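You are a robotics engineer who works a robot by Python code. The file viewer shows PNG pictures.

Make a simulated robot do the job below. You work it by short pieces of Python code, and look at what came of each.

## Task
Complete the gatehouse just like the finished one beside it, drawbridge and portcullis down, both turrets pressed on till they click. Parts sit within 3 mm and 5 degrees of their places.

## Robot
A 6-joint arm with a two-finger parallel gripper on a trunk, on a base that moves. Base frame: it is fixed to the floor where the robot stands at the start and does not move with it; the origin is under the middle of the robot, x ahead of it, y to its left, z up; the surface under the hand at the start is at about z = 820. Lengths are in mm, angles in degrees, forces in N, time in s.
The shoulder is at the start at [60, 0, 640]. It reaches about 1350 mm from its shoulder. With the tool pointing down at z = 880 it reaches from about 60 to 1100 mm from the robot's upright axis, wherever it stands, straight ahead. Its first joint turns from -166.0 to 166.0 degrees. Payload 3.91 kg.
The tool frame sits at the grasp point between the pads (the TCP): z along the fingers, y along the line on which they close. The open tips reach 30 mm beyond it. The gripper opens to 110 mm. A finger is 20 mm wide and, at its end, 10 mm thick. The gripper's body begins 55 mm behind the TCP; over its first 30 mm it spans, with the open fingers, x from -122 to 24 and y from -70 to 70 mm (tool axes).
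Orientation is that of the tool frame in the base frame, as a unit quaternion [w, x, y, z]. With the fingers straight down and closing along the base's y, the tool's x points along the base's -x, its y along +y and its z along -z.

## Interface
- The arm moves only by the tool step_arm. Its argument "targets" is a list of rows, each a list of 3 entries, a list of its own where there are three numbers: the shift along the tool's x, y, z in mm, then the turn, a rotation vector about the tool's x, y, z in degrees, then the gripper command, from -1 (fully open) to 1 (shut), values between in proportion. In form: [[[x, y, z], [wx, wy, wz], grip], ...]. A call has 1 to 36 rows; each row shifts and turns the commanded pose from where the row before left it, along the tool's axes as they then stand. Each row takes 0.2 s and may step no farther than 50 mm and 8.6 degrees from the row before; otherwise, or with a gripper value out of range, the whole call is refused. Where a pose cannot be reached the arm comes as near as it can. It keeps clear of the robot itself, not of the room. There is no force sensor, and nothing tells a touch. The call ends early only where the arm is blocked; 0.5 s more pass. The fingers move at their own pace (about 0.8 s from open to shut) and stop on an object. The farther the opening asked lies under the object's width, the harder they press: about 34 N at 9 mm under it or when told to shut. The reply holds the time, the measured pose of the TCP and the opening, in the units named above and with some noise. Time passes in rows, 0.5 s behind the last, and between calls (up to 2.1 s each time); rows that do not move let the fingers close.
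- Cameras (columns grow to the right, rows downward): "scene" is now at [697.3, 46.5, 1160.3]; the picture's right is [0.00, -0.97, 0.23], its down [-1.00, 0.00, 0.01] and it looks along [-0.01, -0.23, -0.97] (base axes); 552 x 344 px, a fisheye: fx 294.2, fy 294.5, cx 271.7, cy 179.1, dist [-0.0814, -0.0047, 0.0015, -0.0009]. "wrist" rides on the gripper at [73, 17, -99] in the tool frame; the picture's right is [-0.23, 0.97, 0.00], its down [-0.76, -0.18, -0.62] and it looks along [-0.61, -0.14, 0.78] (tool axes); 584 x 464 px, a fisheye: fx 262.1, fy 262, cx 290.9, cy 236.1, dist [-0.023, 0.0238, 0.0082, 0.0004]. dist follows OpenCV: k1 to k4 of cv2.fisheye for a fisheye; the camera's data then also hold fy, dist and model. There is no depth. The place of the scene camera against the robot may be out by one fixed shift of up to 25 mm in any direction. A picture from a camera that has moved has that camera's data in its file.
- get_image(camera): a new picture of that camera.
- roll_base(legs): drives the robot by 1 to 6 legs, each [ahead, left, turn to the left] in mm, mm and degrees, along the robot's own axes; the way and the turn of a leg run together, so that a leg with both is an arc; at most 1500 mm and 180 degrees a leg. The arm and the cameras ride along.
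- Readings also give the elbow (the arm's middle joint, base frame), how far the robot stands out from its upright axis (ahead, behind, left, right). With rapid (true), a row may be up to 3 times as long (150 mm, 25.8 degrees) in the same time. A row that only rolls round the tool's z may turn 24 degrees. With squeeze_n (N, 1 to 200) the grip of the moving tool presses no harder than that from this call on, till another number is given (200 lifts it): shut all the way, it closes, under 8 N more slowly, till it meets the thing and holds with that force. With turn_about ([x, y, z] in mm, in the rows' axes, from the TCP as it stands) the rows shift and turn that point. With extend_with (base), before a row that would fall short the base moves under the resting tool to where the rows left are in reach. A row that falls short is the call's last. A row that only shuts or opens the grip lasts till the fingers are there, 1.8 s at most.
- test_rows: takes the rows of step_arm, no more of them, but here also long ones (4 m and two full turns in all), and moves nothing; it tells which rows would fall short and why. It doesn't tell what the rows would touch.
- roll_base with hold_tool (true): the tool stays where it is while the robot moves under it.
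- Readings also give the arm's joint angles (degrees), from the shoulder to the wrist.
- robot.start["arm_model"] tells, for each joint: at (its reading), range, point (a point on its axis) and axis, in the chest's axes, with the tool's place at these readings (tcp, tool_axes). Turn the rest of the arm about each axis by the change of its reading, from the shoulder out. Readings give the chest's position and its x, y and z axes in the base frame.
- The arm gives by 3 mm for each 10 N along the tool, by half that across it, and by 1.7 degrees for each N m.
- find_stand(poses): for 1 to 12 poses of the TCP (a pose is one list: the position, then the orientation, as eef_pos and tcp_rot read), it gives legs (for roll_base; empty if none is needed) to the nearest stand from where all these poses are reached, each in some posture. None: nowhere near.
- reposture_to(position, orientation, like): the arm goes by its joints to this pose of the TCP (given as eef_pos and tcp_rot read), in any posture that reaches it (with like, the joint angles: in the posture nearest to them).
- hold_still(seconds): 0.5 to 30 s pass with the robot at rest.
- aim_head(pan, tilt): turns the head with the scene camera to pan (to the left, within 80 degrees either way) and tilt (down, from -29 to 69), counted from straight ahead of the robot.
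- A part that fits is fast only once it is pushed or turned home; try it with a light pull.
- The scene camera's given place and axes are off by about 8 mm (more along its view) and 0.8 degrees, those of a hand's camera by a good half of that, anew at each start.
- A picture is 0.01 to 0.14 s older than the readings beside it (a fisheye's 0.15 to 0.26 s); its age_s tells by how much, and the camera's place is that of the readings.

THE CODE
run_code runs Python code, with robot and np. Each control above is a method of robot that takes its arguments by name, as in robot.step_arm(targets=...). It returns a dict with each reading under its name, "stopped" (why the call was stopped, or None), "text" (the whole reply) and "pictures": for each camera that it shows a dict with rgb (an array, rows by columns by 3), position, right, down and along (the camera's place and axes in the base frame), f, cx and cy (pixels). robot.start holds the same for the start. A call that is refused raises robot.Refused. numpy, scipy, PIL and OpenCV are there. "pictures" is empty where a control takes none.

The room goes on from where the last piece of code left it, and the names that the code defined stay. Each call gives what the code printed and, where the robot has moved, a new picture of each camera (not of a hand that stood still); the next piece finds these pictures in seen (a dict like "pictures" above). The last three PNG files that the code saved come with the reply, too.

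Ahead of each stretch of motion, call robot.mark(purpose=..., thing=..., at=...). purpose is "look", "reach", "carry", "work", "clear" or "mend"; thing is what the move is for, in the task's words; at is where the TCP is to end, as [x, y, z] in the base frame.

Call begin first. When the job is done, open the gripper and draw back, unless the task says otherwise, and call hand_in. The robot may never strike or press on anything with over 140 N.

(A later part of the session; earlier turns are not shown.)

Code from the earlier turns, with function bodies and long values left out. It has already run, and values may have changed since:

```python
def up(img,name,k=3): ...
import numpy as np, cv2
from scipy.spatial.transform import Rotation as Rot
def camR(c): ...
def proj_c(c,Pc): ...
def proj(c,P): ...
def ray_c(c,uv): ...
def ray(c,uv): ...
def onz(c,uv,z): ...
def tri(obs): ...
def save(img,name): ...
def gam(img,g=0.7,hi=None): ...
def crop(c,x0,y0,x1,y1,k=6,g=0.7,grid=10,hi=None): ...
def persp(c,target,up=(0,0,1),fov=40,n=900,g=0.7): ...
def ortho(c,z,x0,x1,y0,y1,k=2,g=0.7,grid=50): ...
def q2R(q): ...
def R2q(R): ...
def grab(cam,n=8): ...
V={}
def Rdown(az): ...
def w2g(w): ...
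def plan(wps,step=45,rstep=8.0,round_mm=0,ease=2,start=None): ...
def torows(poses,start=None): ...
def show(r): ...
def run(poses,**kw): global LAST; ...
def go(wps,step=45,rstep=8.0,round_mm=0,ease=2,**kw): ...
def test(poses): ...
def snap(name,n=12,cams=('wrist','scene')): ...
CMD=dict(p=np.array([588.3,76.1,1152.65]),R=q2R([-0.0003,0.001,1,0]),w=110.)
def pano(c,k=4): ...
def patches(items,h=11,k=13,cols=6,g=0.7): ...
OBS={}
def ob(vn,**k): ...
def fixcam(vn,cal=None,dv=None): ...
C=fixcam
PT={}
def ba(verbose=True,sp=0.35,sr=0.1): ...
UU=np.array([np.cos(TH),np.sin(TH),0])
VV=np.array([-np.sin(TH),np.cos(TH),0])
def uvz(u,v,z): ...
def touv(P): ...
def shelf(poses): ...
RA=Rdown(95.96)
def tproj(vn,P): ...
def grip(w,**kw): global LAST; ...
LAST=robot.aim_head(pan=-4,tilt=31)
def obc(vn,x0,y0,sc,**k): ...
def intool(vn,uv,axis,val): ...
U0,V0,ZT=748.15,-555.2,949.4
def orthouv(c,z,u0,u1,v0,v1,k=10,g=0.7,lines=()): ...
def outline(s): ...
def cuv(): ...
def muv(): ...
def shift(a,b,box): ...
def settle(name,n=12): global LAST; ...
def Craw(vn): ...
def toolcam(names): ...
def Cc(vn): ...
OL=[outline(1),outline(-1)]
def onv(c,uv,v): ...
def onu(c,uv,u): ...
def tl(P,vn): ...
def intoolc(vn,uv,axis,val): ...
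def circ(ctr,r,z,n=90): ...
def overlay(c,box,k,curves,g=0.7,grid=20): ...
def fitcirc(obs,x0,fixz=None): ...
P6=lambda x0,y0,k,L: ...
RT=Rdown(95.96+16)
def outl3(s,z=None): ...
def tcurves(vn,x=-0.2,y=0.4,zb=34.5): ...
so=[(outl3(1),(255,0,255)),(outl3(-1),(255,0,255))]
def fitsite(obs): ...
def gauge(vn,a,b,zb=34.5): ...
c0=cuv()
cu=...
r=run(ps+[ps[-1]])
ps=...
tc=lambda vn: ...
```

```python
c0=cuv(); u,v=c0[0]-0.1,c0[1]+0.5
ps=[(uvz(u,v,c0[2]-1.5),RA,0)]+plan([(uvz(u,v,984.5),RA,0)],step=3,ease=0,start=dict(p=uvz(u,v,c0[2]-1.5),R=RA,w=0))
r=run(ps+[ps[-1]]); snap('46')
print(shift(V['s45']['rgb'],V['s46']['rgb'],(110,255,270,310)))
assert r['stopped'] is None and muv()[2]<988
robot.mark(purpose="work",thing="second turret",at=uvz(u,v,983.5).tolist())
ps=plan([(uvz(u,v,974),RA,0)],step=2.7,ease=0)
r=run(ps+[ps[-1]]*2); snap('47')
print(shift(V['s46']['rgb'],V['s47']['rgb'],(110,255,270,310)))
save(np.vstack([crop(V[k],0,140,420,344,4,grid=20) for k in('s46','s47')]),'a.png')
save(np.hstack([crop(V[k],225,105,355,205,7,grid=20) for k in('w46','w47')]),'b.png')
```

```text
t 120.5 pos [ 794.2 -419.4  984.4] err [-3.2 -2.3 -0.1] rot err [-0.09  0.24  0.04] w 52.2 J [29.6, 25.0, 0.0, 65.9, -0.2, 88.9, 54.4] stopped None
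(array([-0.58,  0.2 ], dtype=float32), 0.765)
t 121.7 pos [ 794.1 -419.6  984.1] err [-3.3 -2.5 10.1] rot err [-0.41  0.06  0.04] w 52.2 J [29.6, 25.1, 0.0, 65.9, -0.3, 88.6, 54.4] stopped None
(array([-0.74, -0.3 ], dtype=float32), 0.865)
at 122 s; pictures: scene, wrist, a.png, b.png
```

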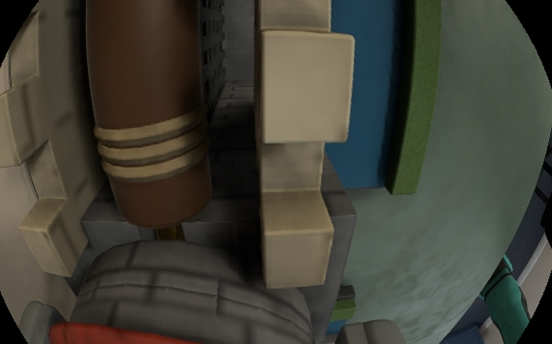

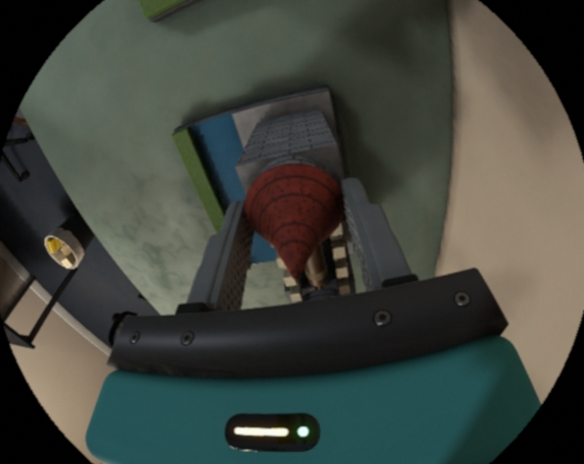

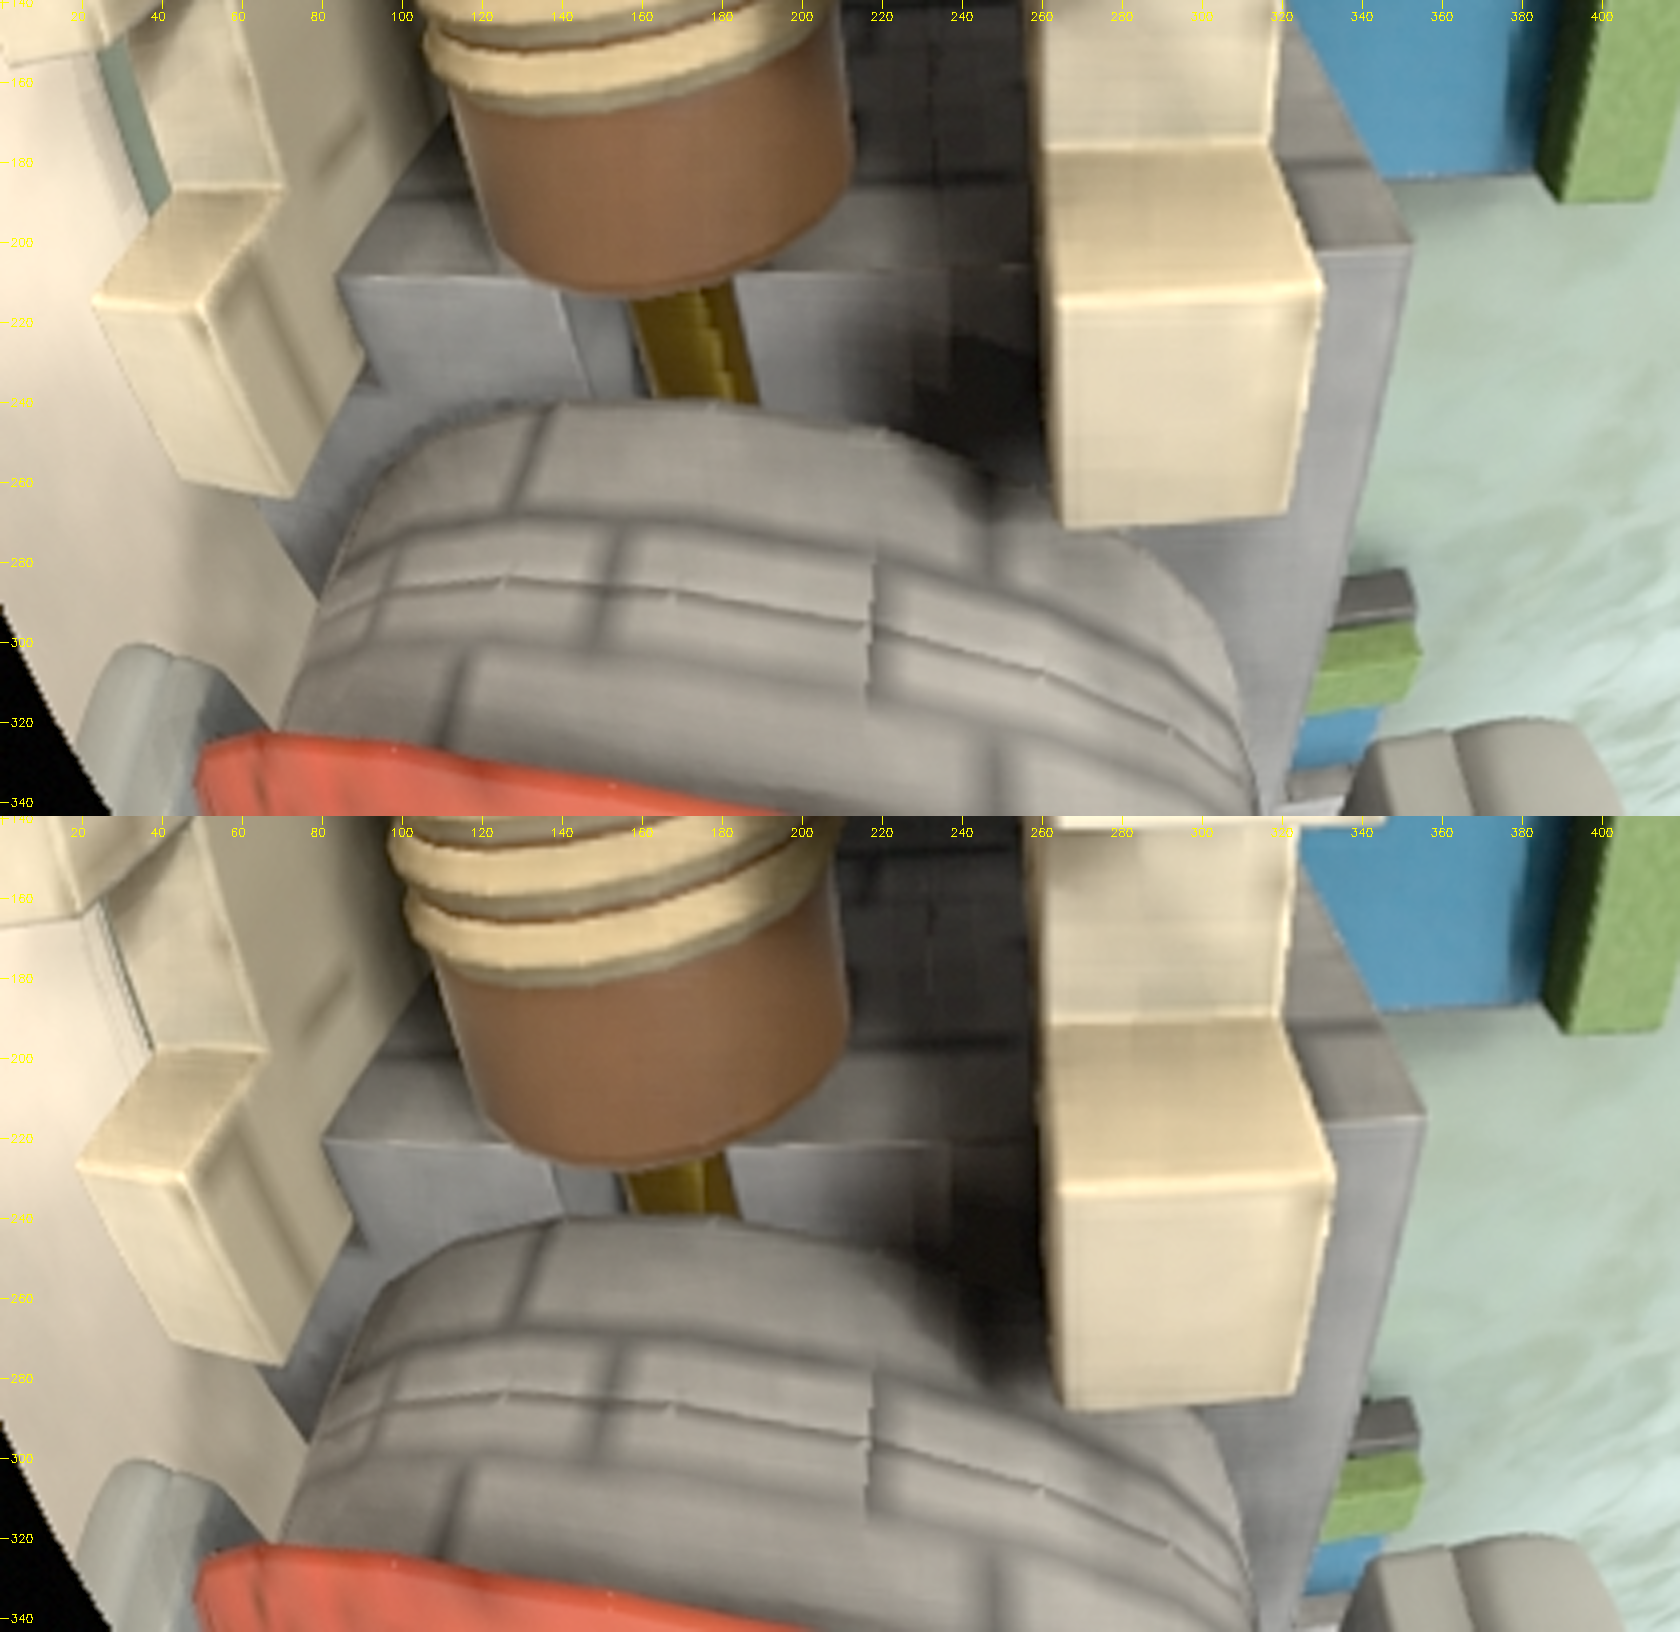

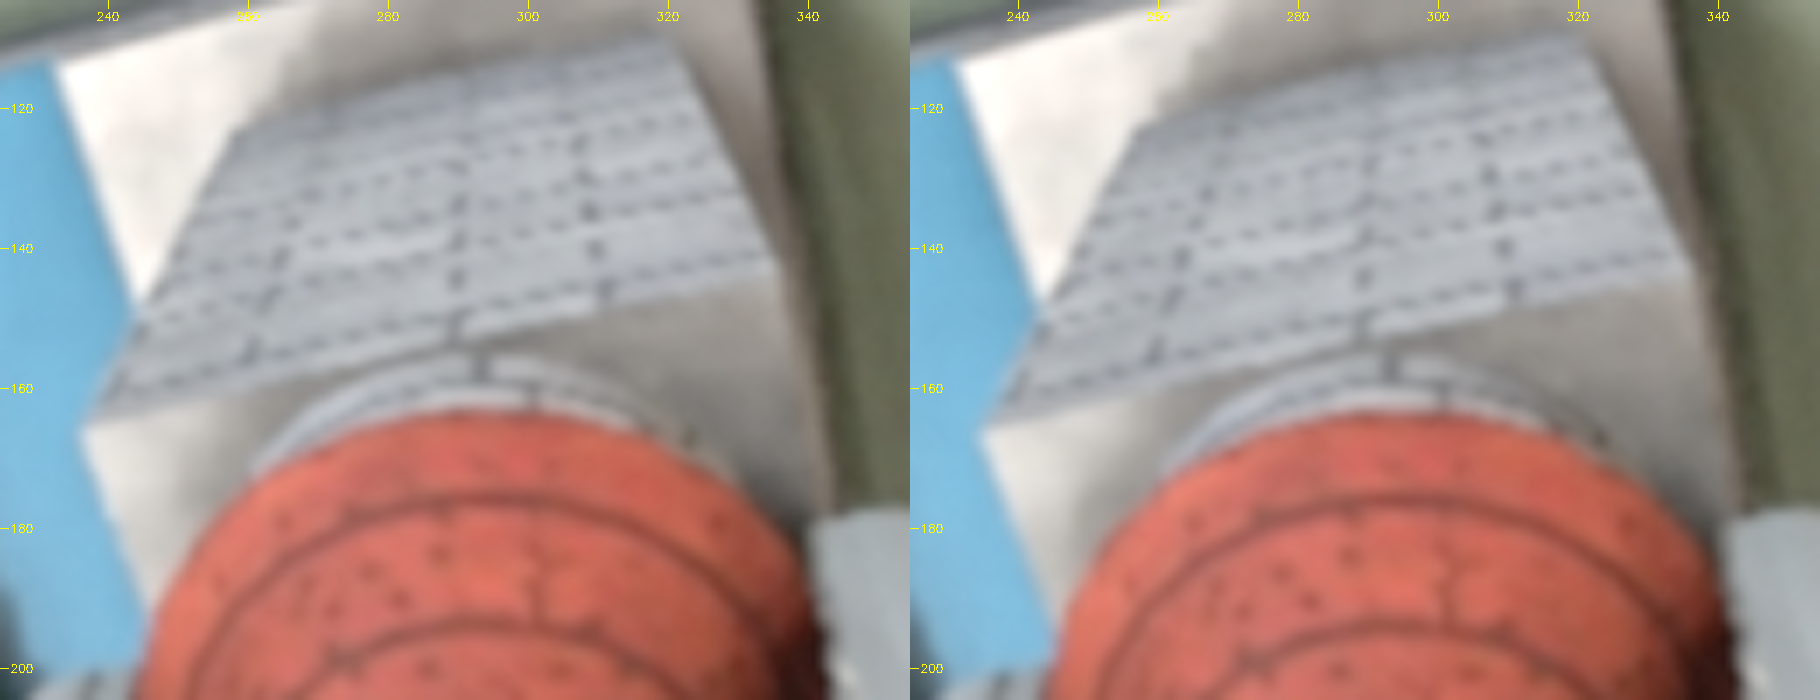

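```python
for k,a,b in(('s45',(101,194),(343.5,186.5)),('s46',(83.8,208.3),(353,201)),('s47',(79.5,220),(356.3,214.3))):
    c=Cc(k); x,res=fitsite([(c,(14.65,30.1,0),a,1),(c,(-29.2,30.1,0),b,1)]); print(k,x,'gap',round(c['tcp'][2]-34.7-x[2],2))
c0=cuv()
robot.mark(purpose="work",thing="second turret",at=uvz(c0[0],c0[1],987.6).tolist())
ps=plan([(uvz(c0[0],c0[1],987.6),RA,0)],step=4,ease=1)
r=run(ps+[ps[-1]]*2); snap('48')
print(shift(V['s47']['rgb'],V['s48']['rgb'],(255,100,360,240)),shift(V['s47']['rgb'],V['s48']['rgb'],(100,265,230,335)))
save(np.vstack([crop(V[k],0,140,420,344,4,grid=20) for k in('s47','s48')]),'a.png')
```

```text
s45 [ 750.1  -553.38  949.  ] gap 9.8
s46 [ 750.42 -554.22  946.27] gap 3.53
s47 [ 750.5  -553.53  938.13] gap 1.17
t 123.2 pos [ 794.2 -419.6  984.1] err [-3.2 -2.5 -3.5] rot err [-0.17  0.15  0.04] w 52.2 J [29.6, 24.9, 0.0, 66.0, -0.2, 88.8, 54.4] stopped None
(array([0.42, 0.37], dtype=float32), 0.988) (array([0.14, 0.34], dtype=float32), 0.979)
at 123 s; pictures: scene, wrist, a.png
```

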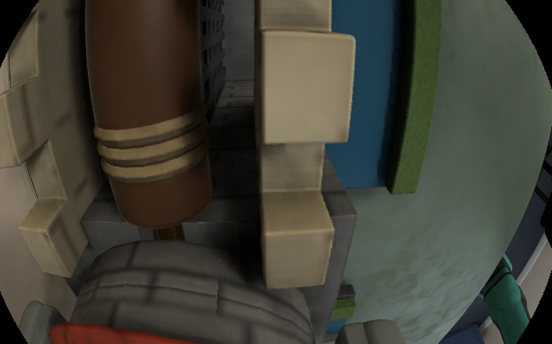

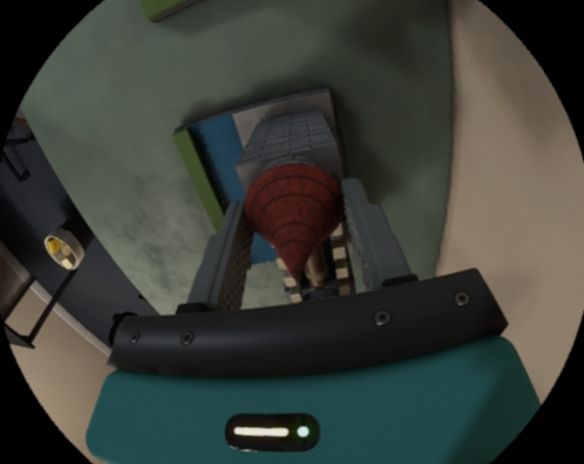

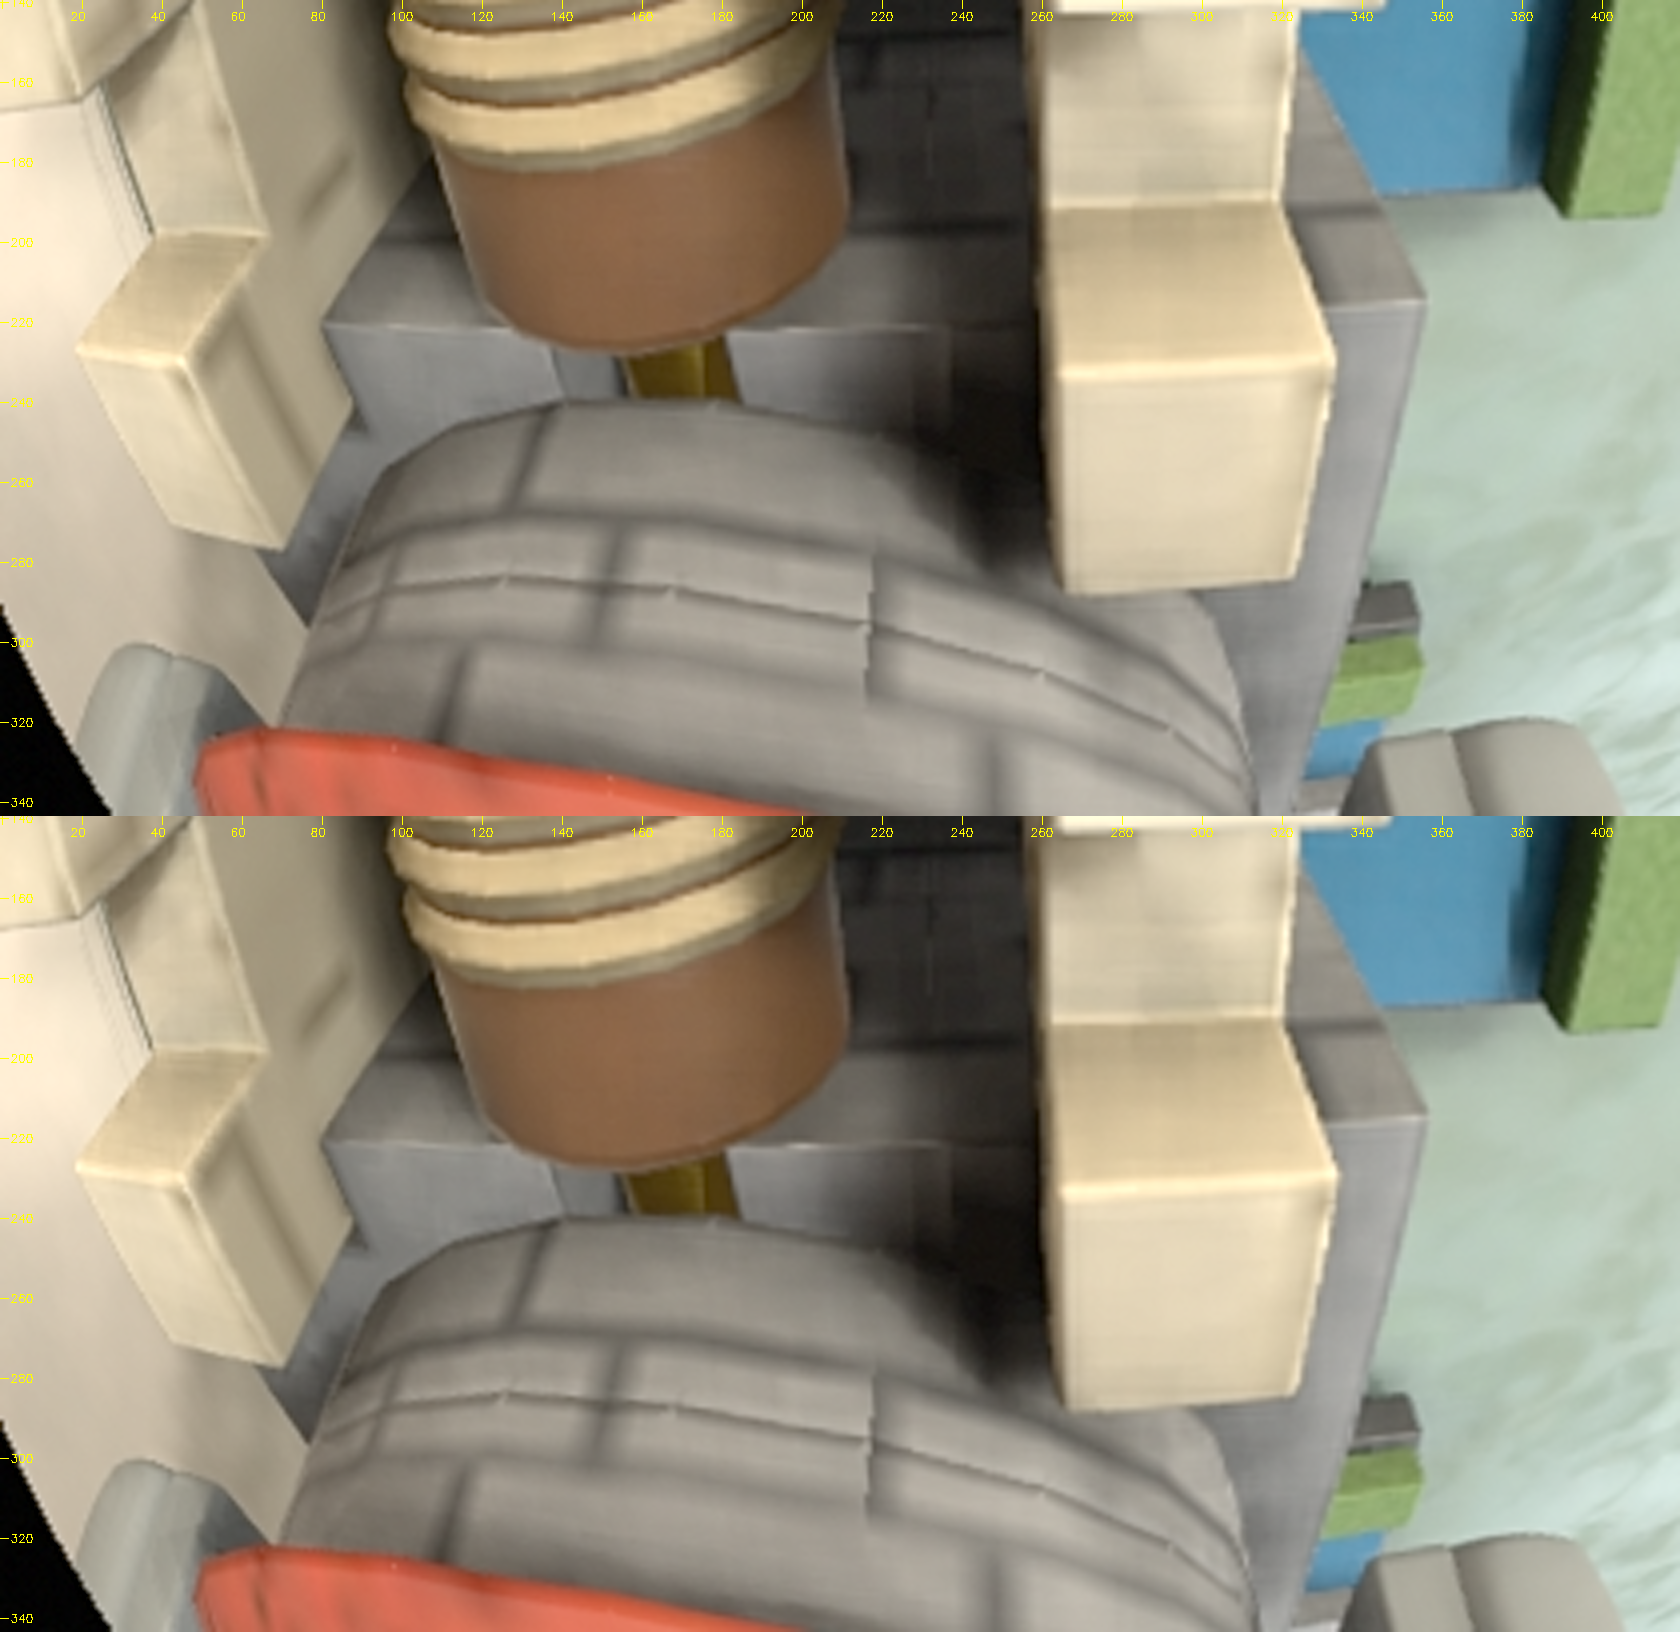

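```python
obc('s4',0,45,6,dAF=(1277,133),dAN=(1497,362),dEF=(955,437),dEN=(1182,664),rFA=(1212,213),rFE=(980,433),rNA=(1422,449),rNE=(1205,654))
obc('s0',160,180,9,dAF=(697,214),dAN=(760,630),dEF=(146,292),dEN=(218,712),rFA=(574,259),rFE=(182,312),rNA=(627,668),rNE=(255,715))
obc('s5',295,0,6,dEF=(172,247),dEN=(610,302),rFE=(241,184),rNE=(663,260))
for n in('dAF','dAN','dEF','dEN','rFA','rFE','rNA','rNE'):
    o=[(C(v),uv) for (v,m),uv in OBS.items() if m==n]
    P,res=tri(o); print(n,np.round(touv(P),1),res)
print('dbF/N',touv(PT['dbF']),touv(PT['dbN']))
c=Cc('s33'); print('s33',[np.round(touv(onz(c,uv,837.5)),1) for uv in((14,135),(427,98))],[np.round(touv(onz(c,uv,847)),1) for uv in((468,73),(492,79))])
save(orthouv(C('s4'),837.5,590,690,-85,10,9),'a.png')
save(np.vstack([orthouv(Cc(k),859.5,695,730,-600,-510,12) for k in('s26','s32','w32')]),'b.png')
save(np.hstack([crop(V['s26'],240,130,300,180,14,grid=5),crop(V['s32'],180,130,240,180,14,grid=5)]),'c.png')
```

```text
dAF [661.8 -75.6 824.3] [array([-0.2,  0.1]), array([0.2, 0. ])]
dAN [613.7 -75.2 845.6] [array([-0.6,  0.2]), array([0.5, 0.2])]
dEF [661.4  -7.3 837.1] [array([-0.2,  0.4]), array([0.1, 0. ]), array([-0.3, -0.5])]
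dEN [610.1  -8.6 838.4] [array([-0.1,  0.3]), array([ 0.4, -0.3]), array([0.2, 0.5])]
rFA [659.3 -59.1 833.8] [array([-0.1,  0. ]), array([ 0.1, -0. ])]
rFE [659.8 -12.1 846.7] [array([ 0. , -0.1]), array([-0.1,  0.1]), array([-0., -0.])]
rNA [608.6 -58.9 835.9] [array([-0.1,  0.1]), array([0.1, 0. ])]
rNE [611.3 -13.4 847.6] [array([-0.3,  0. ]), array([0. , 0.3]), array([-0.2, -0.3])]
dbF/N [674.88640666 -71.91737192 836.21146221] [598.5068076  -73.12515906 836.38744436]
s33 [array([660.5,  -8.8, 837.5]), array([611.8,  -9.9, 837.5])] [array([615. , -14.5, 847. ]), array([612. , -14.6, 847. ])]
at 123 s; pictures: a.png, b.png, c.png
```

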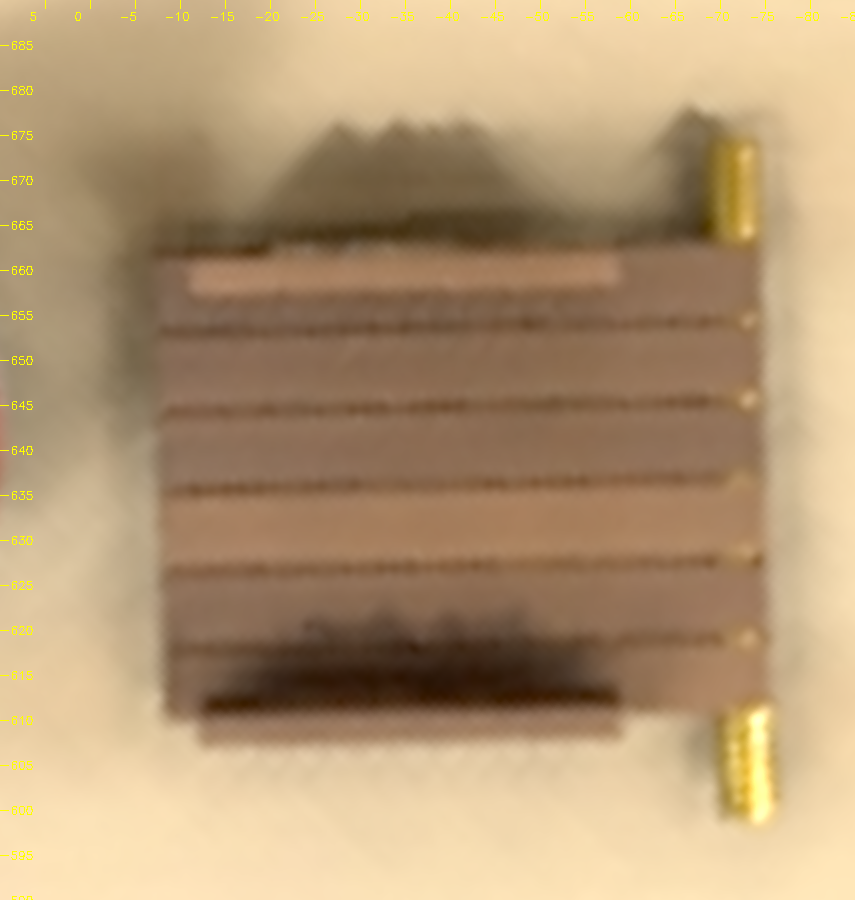

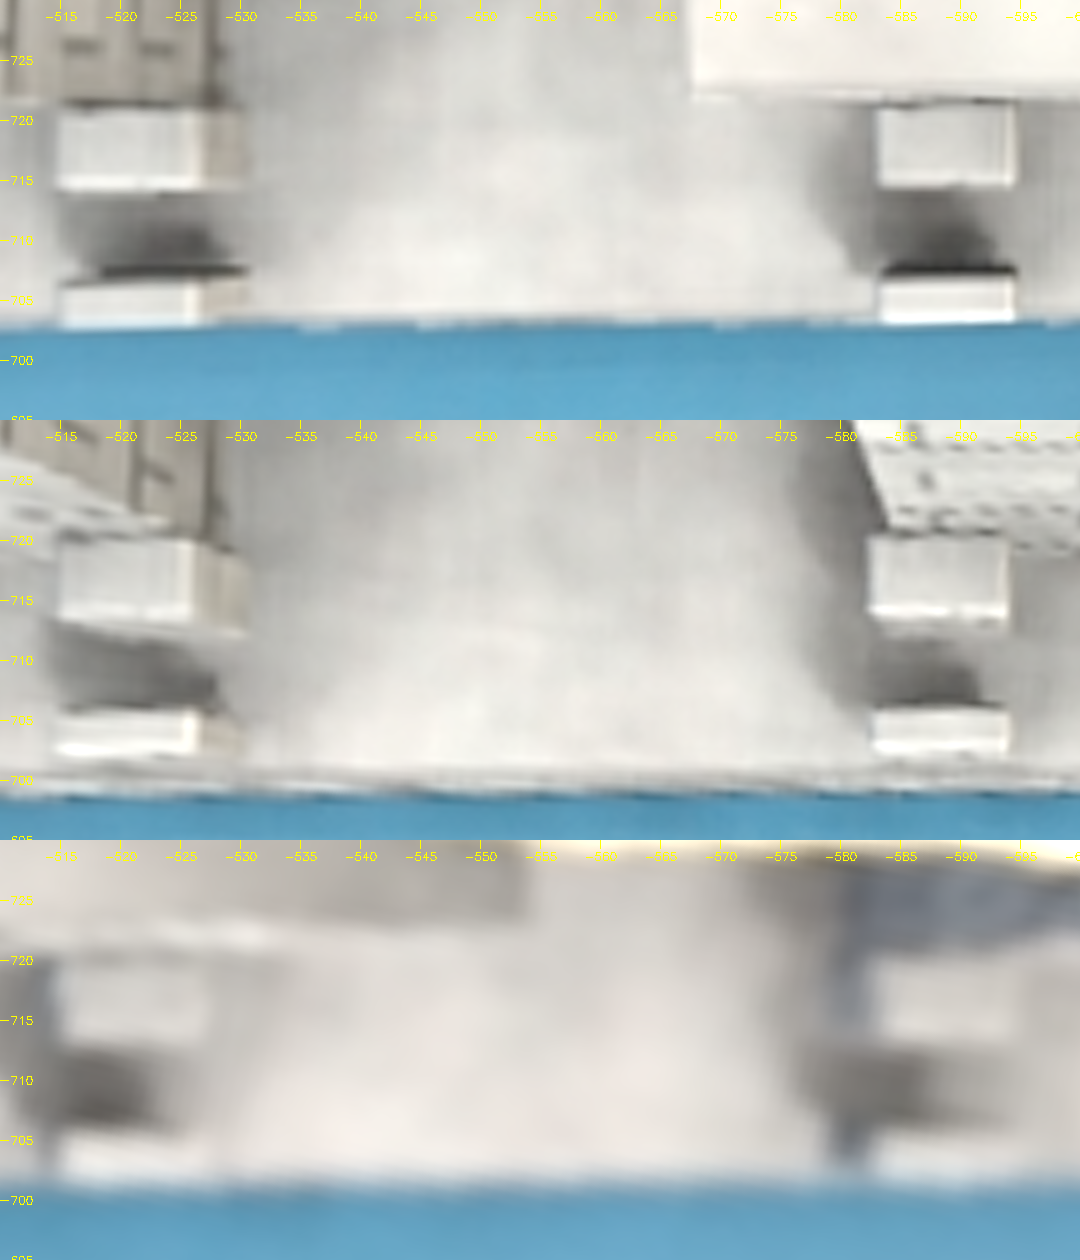

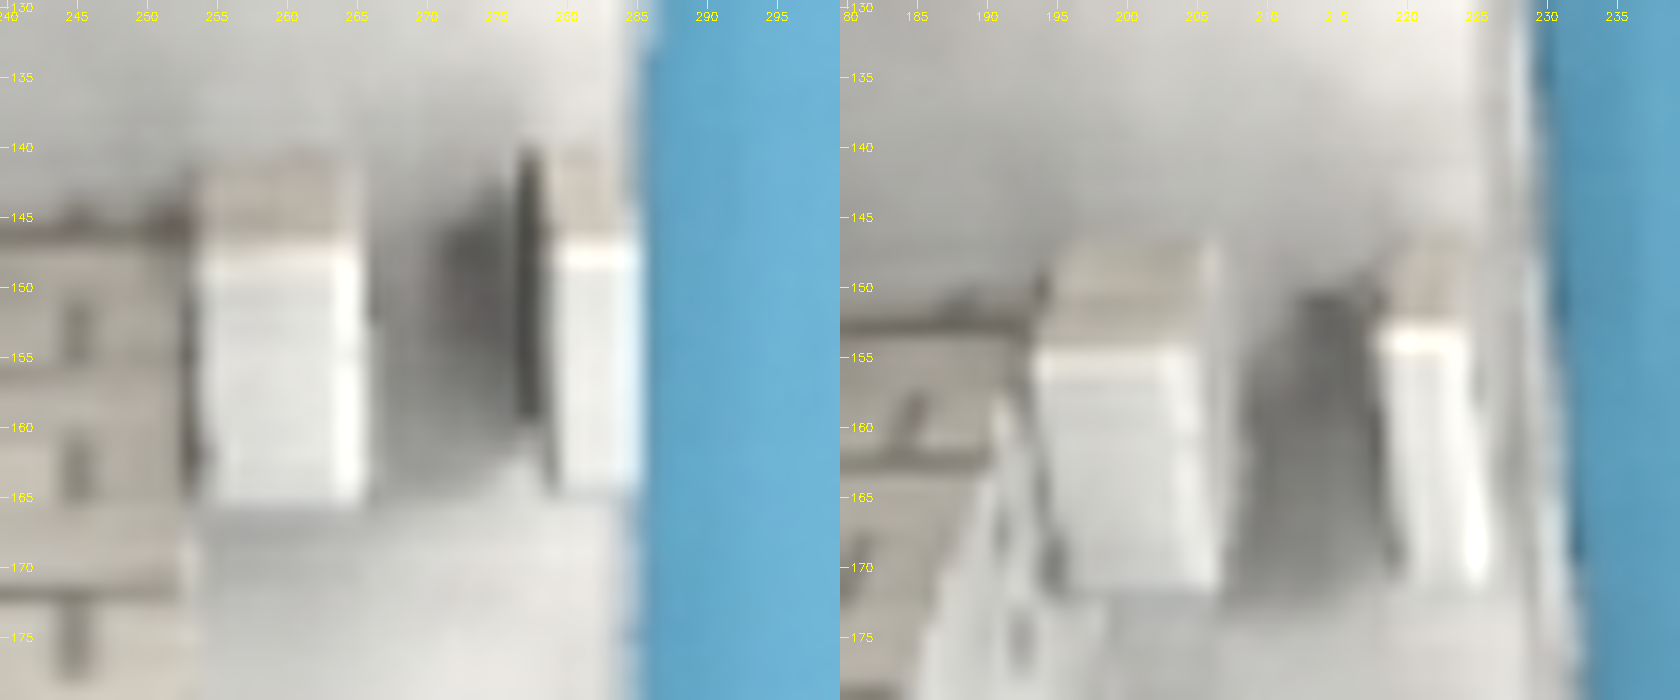

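```python
import inspect
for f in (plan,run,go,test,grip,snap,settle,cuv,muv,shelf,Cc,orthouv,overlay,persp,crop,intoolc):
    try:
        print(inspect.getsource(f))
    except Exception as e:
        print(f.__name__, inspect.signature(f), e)
print(CMD, cuv(), muv())
print({k:v for k,v in LAST.items() if k not in ('pictures','text')})
```

```text
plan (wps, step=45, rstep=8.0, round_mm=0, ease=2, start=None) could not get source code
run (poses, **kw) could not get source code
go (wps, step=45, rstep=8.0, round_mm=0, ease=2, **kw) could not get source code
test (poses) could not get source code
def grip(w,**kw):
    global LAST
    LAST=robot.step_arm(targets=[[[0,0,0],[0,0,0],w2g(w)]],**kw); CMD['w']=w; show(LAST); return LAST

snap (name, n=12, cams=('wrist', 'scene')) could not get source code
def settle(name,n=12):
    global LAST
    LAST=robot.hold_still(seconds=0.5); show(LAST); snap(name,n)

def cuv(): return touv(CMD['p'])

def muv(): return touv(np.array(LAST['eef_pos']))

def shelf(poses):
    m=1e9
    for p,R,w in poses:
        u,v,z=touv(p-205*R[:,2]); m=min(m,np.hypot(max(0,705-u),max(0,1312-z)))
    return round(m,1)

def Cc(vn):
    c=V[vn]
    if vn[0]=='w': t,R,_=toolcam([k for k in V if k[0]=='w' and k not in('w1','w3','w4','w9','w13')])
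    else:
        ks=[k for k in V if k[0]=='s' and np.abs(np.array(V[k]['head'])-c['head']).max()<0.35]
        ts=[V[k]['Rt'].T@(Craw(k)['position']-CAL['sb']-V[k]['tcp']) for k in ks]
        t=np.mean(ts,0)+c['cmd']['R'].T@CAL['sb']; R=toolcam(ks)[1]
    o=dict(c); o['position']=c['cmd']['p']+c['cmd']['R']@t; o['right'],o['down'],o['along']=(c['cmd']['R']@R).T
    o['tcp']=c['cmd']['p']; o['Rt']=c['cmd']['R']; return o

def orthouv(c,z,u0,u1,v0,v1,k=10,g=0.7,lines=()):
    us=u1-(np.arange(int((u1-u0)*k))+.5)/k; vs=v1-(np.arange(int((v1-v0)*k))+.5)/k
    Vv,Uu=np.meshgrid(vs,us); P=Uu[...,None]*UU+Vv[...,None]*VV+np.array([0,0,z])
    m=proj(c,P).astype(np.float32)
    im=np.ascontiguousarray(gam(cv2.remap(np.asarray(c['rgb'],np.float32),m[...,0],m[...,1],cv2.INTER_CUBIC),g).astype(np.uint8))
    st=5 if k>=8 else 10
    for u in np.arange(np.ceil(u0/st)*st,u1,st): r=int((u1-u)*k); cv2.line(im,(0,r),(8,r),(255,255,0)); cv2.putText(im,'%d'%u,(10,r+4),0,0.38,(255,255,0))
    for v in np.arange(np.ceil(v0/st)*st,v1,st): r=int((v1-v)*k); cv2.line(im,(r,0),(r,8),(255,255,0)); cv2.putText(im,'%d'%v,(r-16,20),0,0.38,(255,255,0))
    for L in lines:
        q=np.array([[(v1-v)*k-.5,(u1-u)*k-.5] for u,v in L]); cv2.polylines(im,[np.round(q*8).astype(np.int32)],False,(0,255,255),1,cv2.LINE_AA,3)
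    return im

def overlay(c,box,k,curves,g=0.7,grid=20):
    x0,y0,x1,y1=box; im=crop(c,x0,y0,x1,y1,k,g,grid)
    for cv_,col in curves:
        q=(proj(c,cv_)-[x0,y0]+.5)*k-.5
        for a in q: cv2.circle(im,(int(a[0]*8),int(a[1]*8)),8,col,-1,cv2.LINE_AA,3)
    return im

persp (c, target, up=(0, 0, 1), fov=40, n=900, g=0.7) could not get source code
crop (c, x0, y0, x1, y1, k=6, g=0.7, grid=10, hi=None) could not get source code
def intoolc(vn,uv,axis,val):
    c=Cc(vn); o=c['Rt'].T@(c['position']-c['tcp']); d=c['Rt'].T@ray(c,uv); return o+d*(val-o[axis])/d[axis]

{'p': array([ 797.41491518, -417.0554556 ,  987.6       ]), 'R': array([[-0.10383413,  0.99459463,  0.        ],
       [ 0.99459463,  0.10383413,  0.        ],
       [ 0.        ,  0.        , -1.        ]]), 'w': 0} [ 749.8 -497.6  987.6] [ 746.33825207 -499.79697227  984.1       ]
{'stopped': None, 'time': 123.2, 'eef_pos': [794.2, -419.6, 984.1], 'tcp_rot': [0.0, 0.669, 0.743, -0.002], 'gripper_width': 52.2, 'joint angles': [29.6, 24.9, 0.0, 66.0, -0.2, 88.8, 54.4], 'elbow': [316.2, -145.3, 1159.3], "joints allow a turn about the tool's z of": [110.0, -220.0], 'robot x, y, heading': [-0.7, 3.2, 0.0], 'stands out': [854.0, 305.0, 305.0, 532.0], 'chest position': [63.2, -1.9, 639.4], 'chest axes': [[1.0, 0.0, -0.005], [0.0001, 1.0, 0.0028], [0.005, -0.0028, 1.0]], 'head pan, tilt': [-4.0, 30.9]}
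at 123 s; pictures: none, as the robot has not moved
```

```python
def Rl(az,th): return Rdown(az)@Rot.from_euler('y',-th,degrees=True).as_matrix()
def boxpts(x0,x1,y0,y1,z0,z1,d=6):
    g=np.meshgrid(*[np.linspace(a,b,max(2,int(abs(b-a)/d)+2)) for a,b in((x0,x1),(y0,y1),(z0,z1))]); return np.stack([a.ravel() for a in g],1)
def handpts(w):
    h=w/2+1
    f=[boxpts(-11,10,s*h,s*(h+10),0,30,5) for s in(1,-1)]+[boxpts(-11,10,s*h,s*(h+18),-55,0) for s in(1,-1)]
    return dict(fing=np.vstack(f),body=boxpts(-127,26,-70,70,-130,-55,8),cam=boxpts(45,100,-20,50,-125,-75,8))
def sdbox(P,b):
    lo=np.array(b[0::2]);hi=np.array(b[1::2]); q=np.maximum(lo-P,P-hi); return np.linalg.norm(np.maximum(q,0),axis=1)+np.minimum(q.max(1),0)
def sdcone(P,u,v):
    r=np.hypot(P[:,0]-u,P[:,1]-v); z=P[:,2]; a=np.array([27.,967]); b=np.array([0,1018.]); q=np.stack([r,z],1)
    t=np.clip((q-a)@(b-a)/((b-a)@(b-a)),0,1); d=np.linalg.norm(q-a-t[:,None]*(b-a),axis=1)
    ins=(z>967)&(z<1018)&(r<27*(1018-z)/51); return np.where(ins,-d,d)
OBS=dict(site=(720,780,-638,-472,830,967),model=(660,830,-252,-190,830,967),modelbase=(640,845,-312,-148,820,862),cradle=(686,713,40,126,830,852),holders=(560,860,158,330,820,880))
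CON=dict(tL=(750,-497.9),tR=(750,-612.5),m1=(688,-223),m2=(800,-219))
def clear(poses,skip=()):
    out={}
    for p,R,w in poses:
        for n,H in handpts(w).items():
            W=p+H@R.T+[0,0,4]; P=np.stack([W@UU,W@VV,W[:,2]],1)
            for k,b in OBS.items():
                if k not in skip: out[n,k]=min(out.get((n,k),1e9),sdbox(P,b).min())
            for k,c in CON.items():
                if k not in skip: out[n,k]=min(out.get((n,k),1e9),sdcone(P,*c).min())
            out[n,'floor']=min(out.get((n,'floor'),1e9),P[:,2].min()-832.1)
    return {k:round(v,1) for k,v in out.items() if v<35}
print(touv(uvz(700,-100,900)), uvz(700,-100,900)@UU, uvz(700,-100,900)@VV)
RB=Rl(96.8,35)
st=dict(CMD); st['w']=61
wps=[(uvz(749.8,-497.6,1010),RA,61),(uvz(744,-440,1020),RA,61),(uvz(606,-370,1014),Rl(96,6),61),(uvz(604,-175,1000),Rl(96.4,22),61),(uvz(636.5,-42,918),RB,61)]
ps=plan(wps,round_mm=30)
print(len(ps)); 
for p,R,w in ps: print(np.round(touv(p),1),round(np.degrees(np.arccos(-R[2,2])),1),w)
print(clear(ps[2:]),shelf(ps)); print(test(ps))
c=Cc('s48'); print(c['Rt'].T@(c['position']-c['tcp']), c['Rt'].T@c['right'], c['Rt'].T@c['down'], c['Rt'].T@c['along'])
```

```text
[ 700. -100.  900.] 700.0 -100.00000000000001
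16
[ 749.  -491.2  996.1] 0.0 38.326415336931575
[ 746.3 -474.6 1009.4] 0.0 61.0
[ 732.8 -443.8 1017.5] 0.1 61.0
[ 702.8 -419.9 1018.1] 1.8 61.0
[ 665.9 -400.3 1016.6] 3.4 61.0
[ 631.2 -379.4 1014.9] 5.0 61.0
[ 610.4 -349.9 1012.6] 7.4 61.0
[ 605.6 -310.5 1009.7] 10.9 61.0
[ 605.  -268.5 1006.7] 14.3 61.0
[ 604.6 -226.5 1003.5] 17.8 61.0
[ 605.8 -185.6  997.2] 21.2 61.0
[ 611.1 -147.9  982.2] 24.7 61.0
[ 619.3 -112.4  961.4] 28.1 61.0
[627.9 -77.2 939.7] 31.6 61.0
[633.6 -53.7 925.2] 33.9 61.0
[636.5 -42.  918. ] 35.0 61
{('fing', 'site'): np.float64(29.9), ('fing', 'model'): np.float64(13.3), ('fing', 'tL'): np.float64(27.7), ('fing', 'm1'): np.float64(17.4)} 89.1
every row is in reach
None
[-51.33896246 -13.902504     4.19481489] [-0.00126953 -0.99762931 -0.0688051 ] [ 0.85757222  0.03430465 -0.51321835] [ 0.51436201 -0.05965689  0.85549563]
at 123 s; pictures: scene, wrist
```

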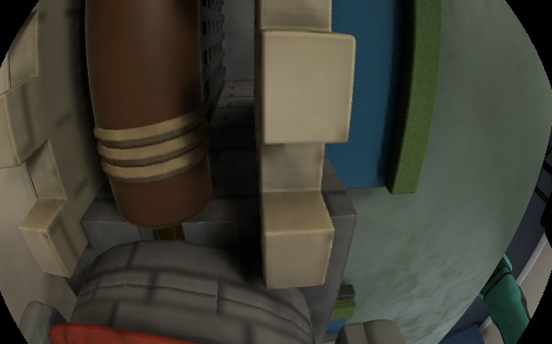

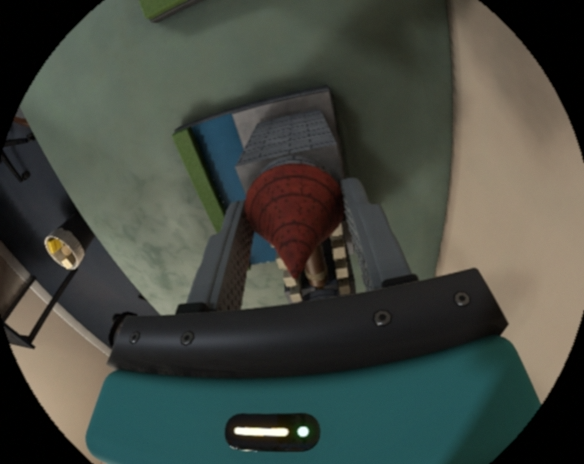

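```python
robot.mark(purpose="clear",thing="left turret",at=[float(a) for a in uvz(746,-460,1015)])
grip(61)
wps=[(uvz(749.8,-497.6,1012),RA,61),(uvz(744,-440,1020),RA,61),(uvz(600,-370,1014),Rl(96,6),61),(uvz(598,-175,1000),Rl(96.4,22),61),(uvz(636.5,-42,918),RB,61)]
ps=plan(wps,round_mm=24)
print(clear(ps[2:]),shelf(ps))
for p,R,w in ps[:4]: print(np.round(touv(p),1),w)
robot.mark(purpose="reach",thing="drawbridge",at=[float(a) for a in uvz(636.5,-42,918)])
run(ps+[ps[-1]]*2)
snap('49')
print(cuv(),muv())
```

```text
t 124.0 pos [ 795.8 -417.9  987.5] err [-1.6 -0.8 -0.1] rot err [0.07 0.25 0.04] w 61.3 J [29.6, 25.1, 0.0, 65.6, 0.1, 89.3, 54.3] stopped None
{('fing', 'site'): np.float64(31.0), ('fing', 'model'): np.float64(19.6), ('fing', 'tL'): np.float64(29.2), ('fing', 'm1'): np.float64(23.0)} 88.6
[ 749.3 -492.9  997.7] 61.0
[ 747.3 -476.7 1011.8] 61.0
[ 734.9 -443.3 1018.4] 61.0
[ 702.8 -420.2 1018.2] 61.0
t 128.4 pos [636.7  22.3 917.9] err [-0.7 -2.  -0.1] rot err [0.3  0.24 0.1 ] w 61.3 J [-13.9, 0.1, 0.0, 109.9, -35.3, 77.7, 107.3] stopped None
[636.5 -42.  918. ] [635.57390053 -43.93173075 917.9       ]
at 128 s; pictures: scene, wrist
```

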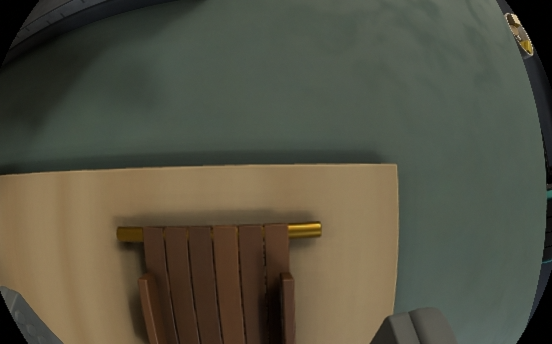

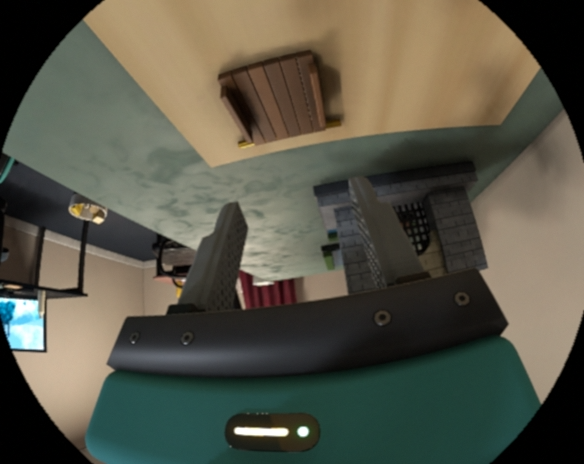

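```python
DL=[[(598.5,-72.5),(674.9,-72.5)],[(610.7,-75),(662.3,-75),(661.3,-8),(609.7,-8),(610.7,-75)]]
a=orthouv(Cc('s49'),837,585,690,-95,10,8,lines=DL); b=orthouv(Cc('w49'),837,585,690,-95,10,8,lines=DL)
save(np.hstack([a,b]),'o1.png')
save(crop(V['w49'],205,35,355,165,7),'c1.png')
save(crop(V['s49'],105,205,335,344,5),'c2.png')
```

```text
at 128 s; pictures: o1.png, c1.png, c2.png
```

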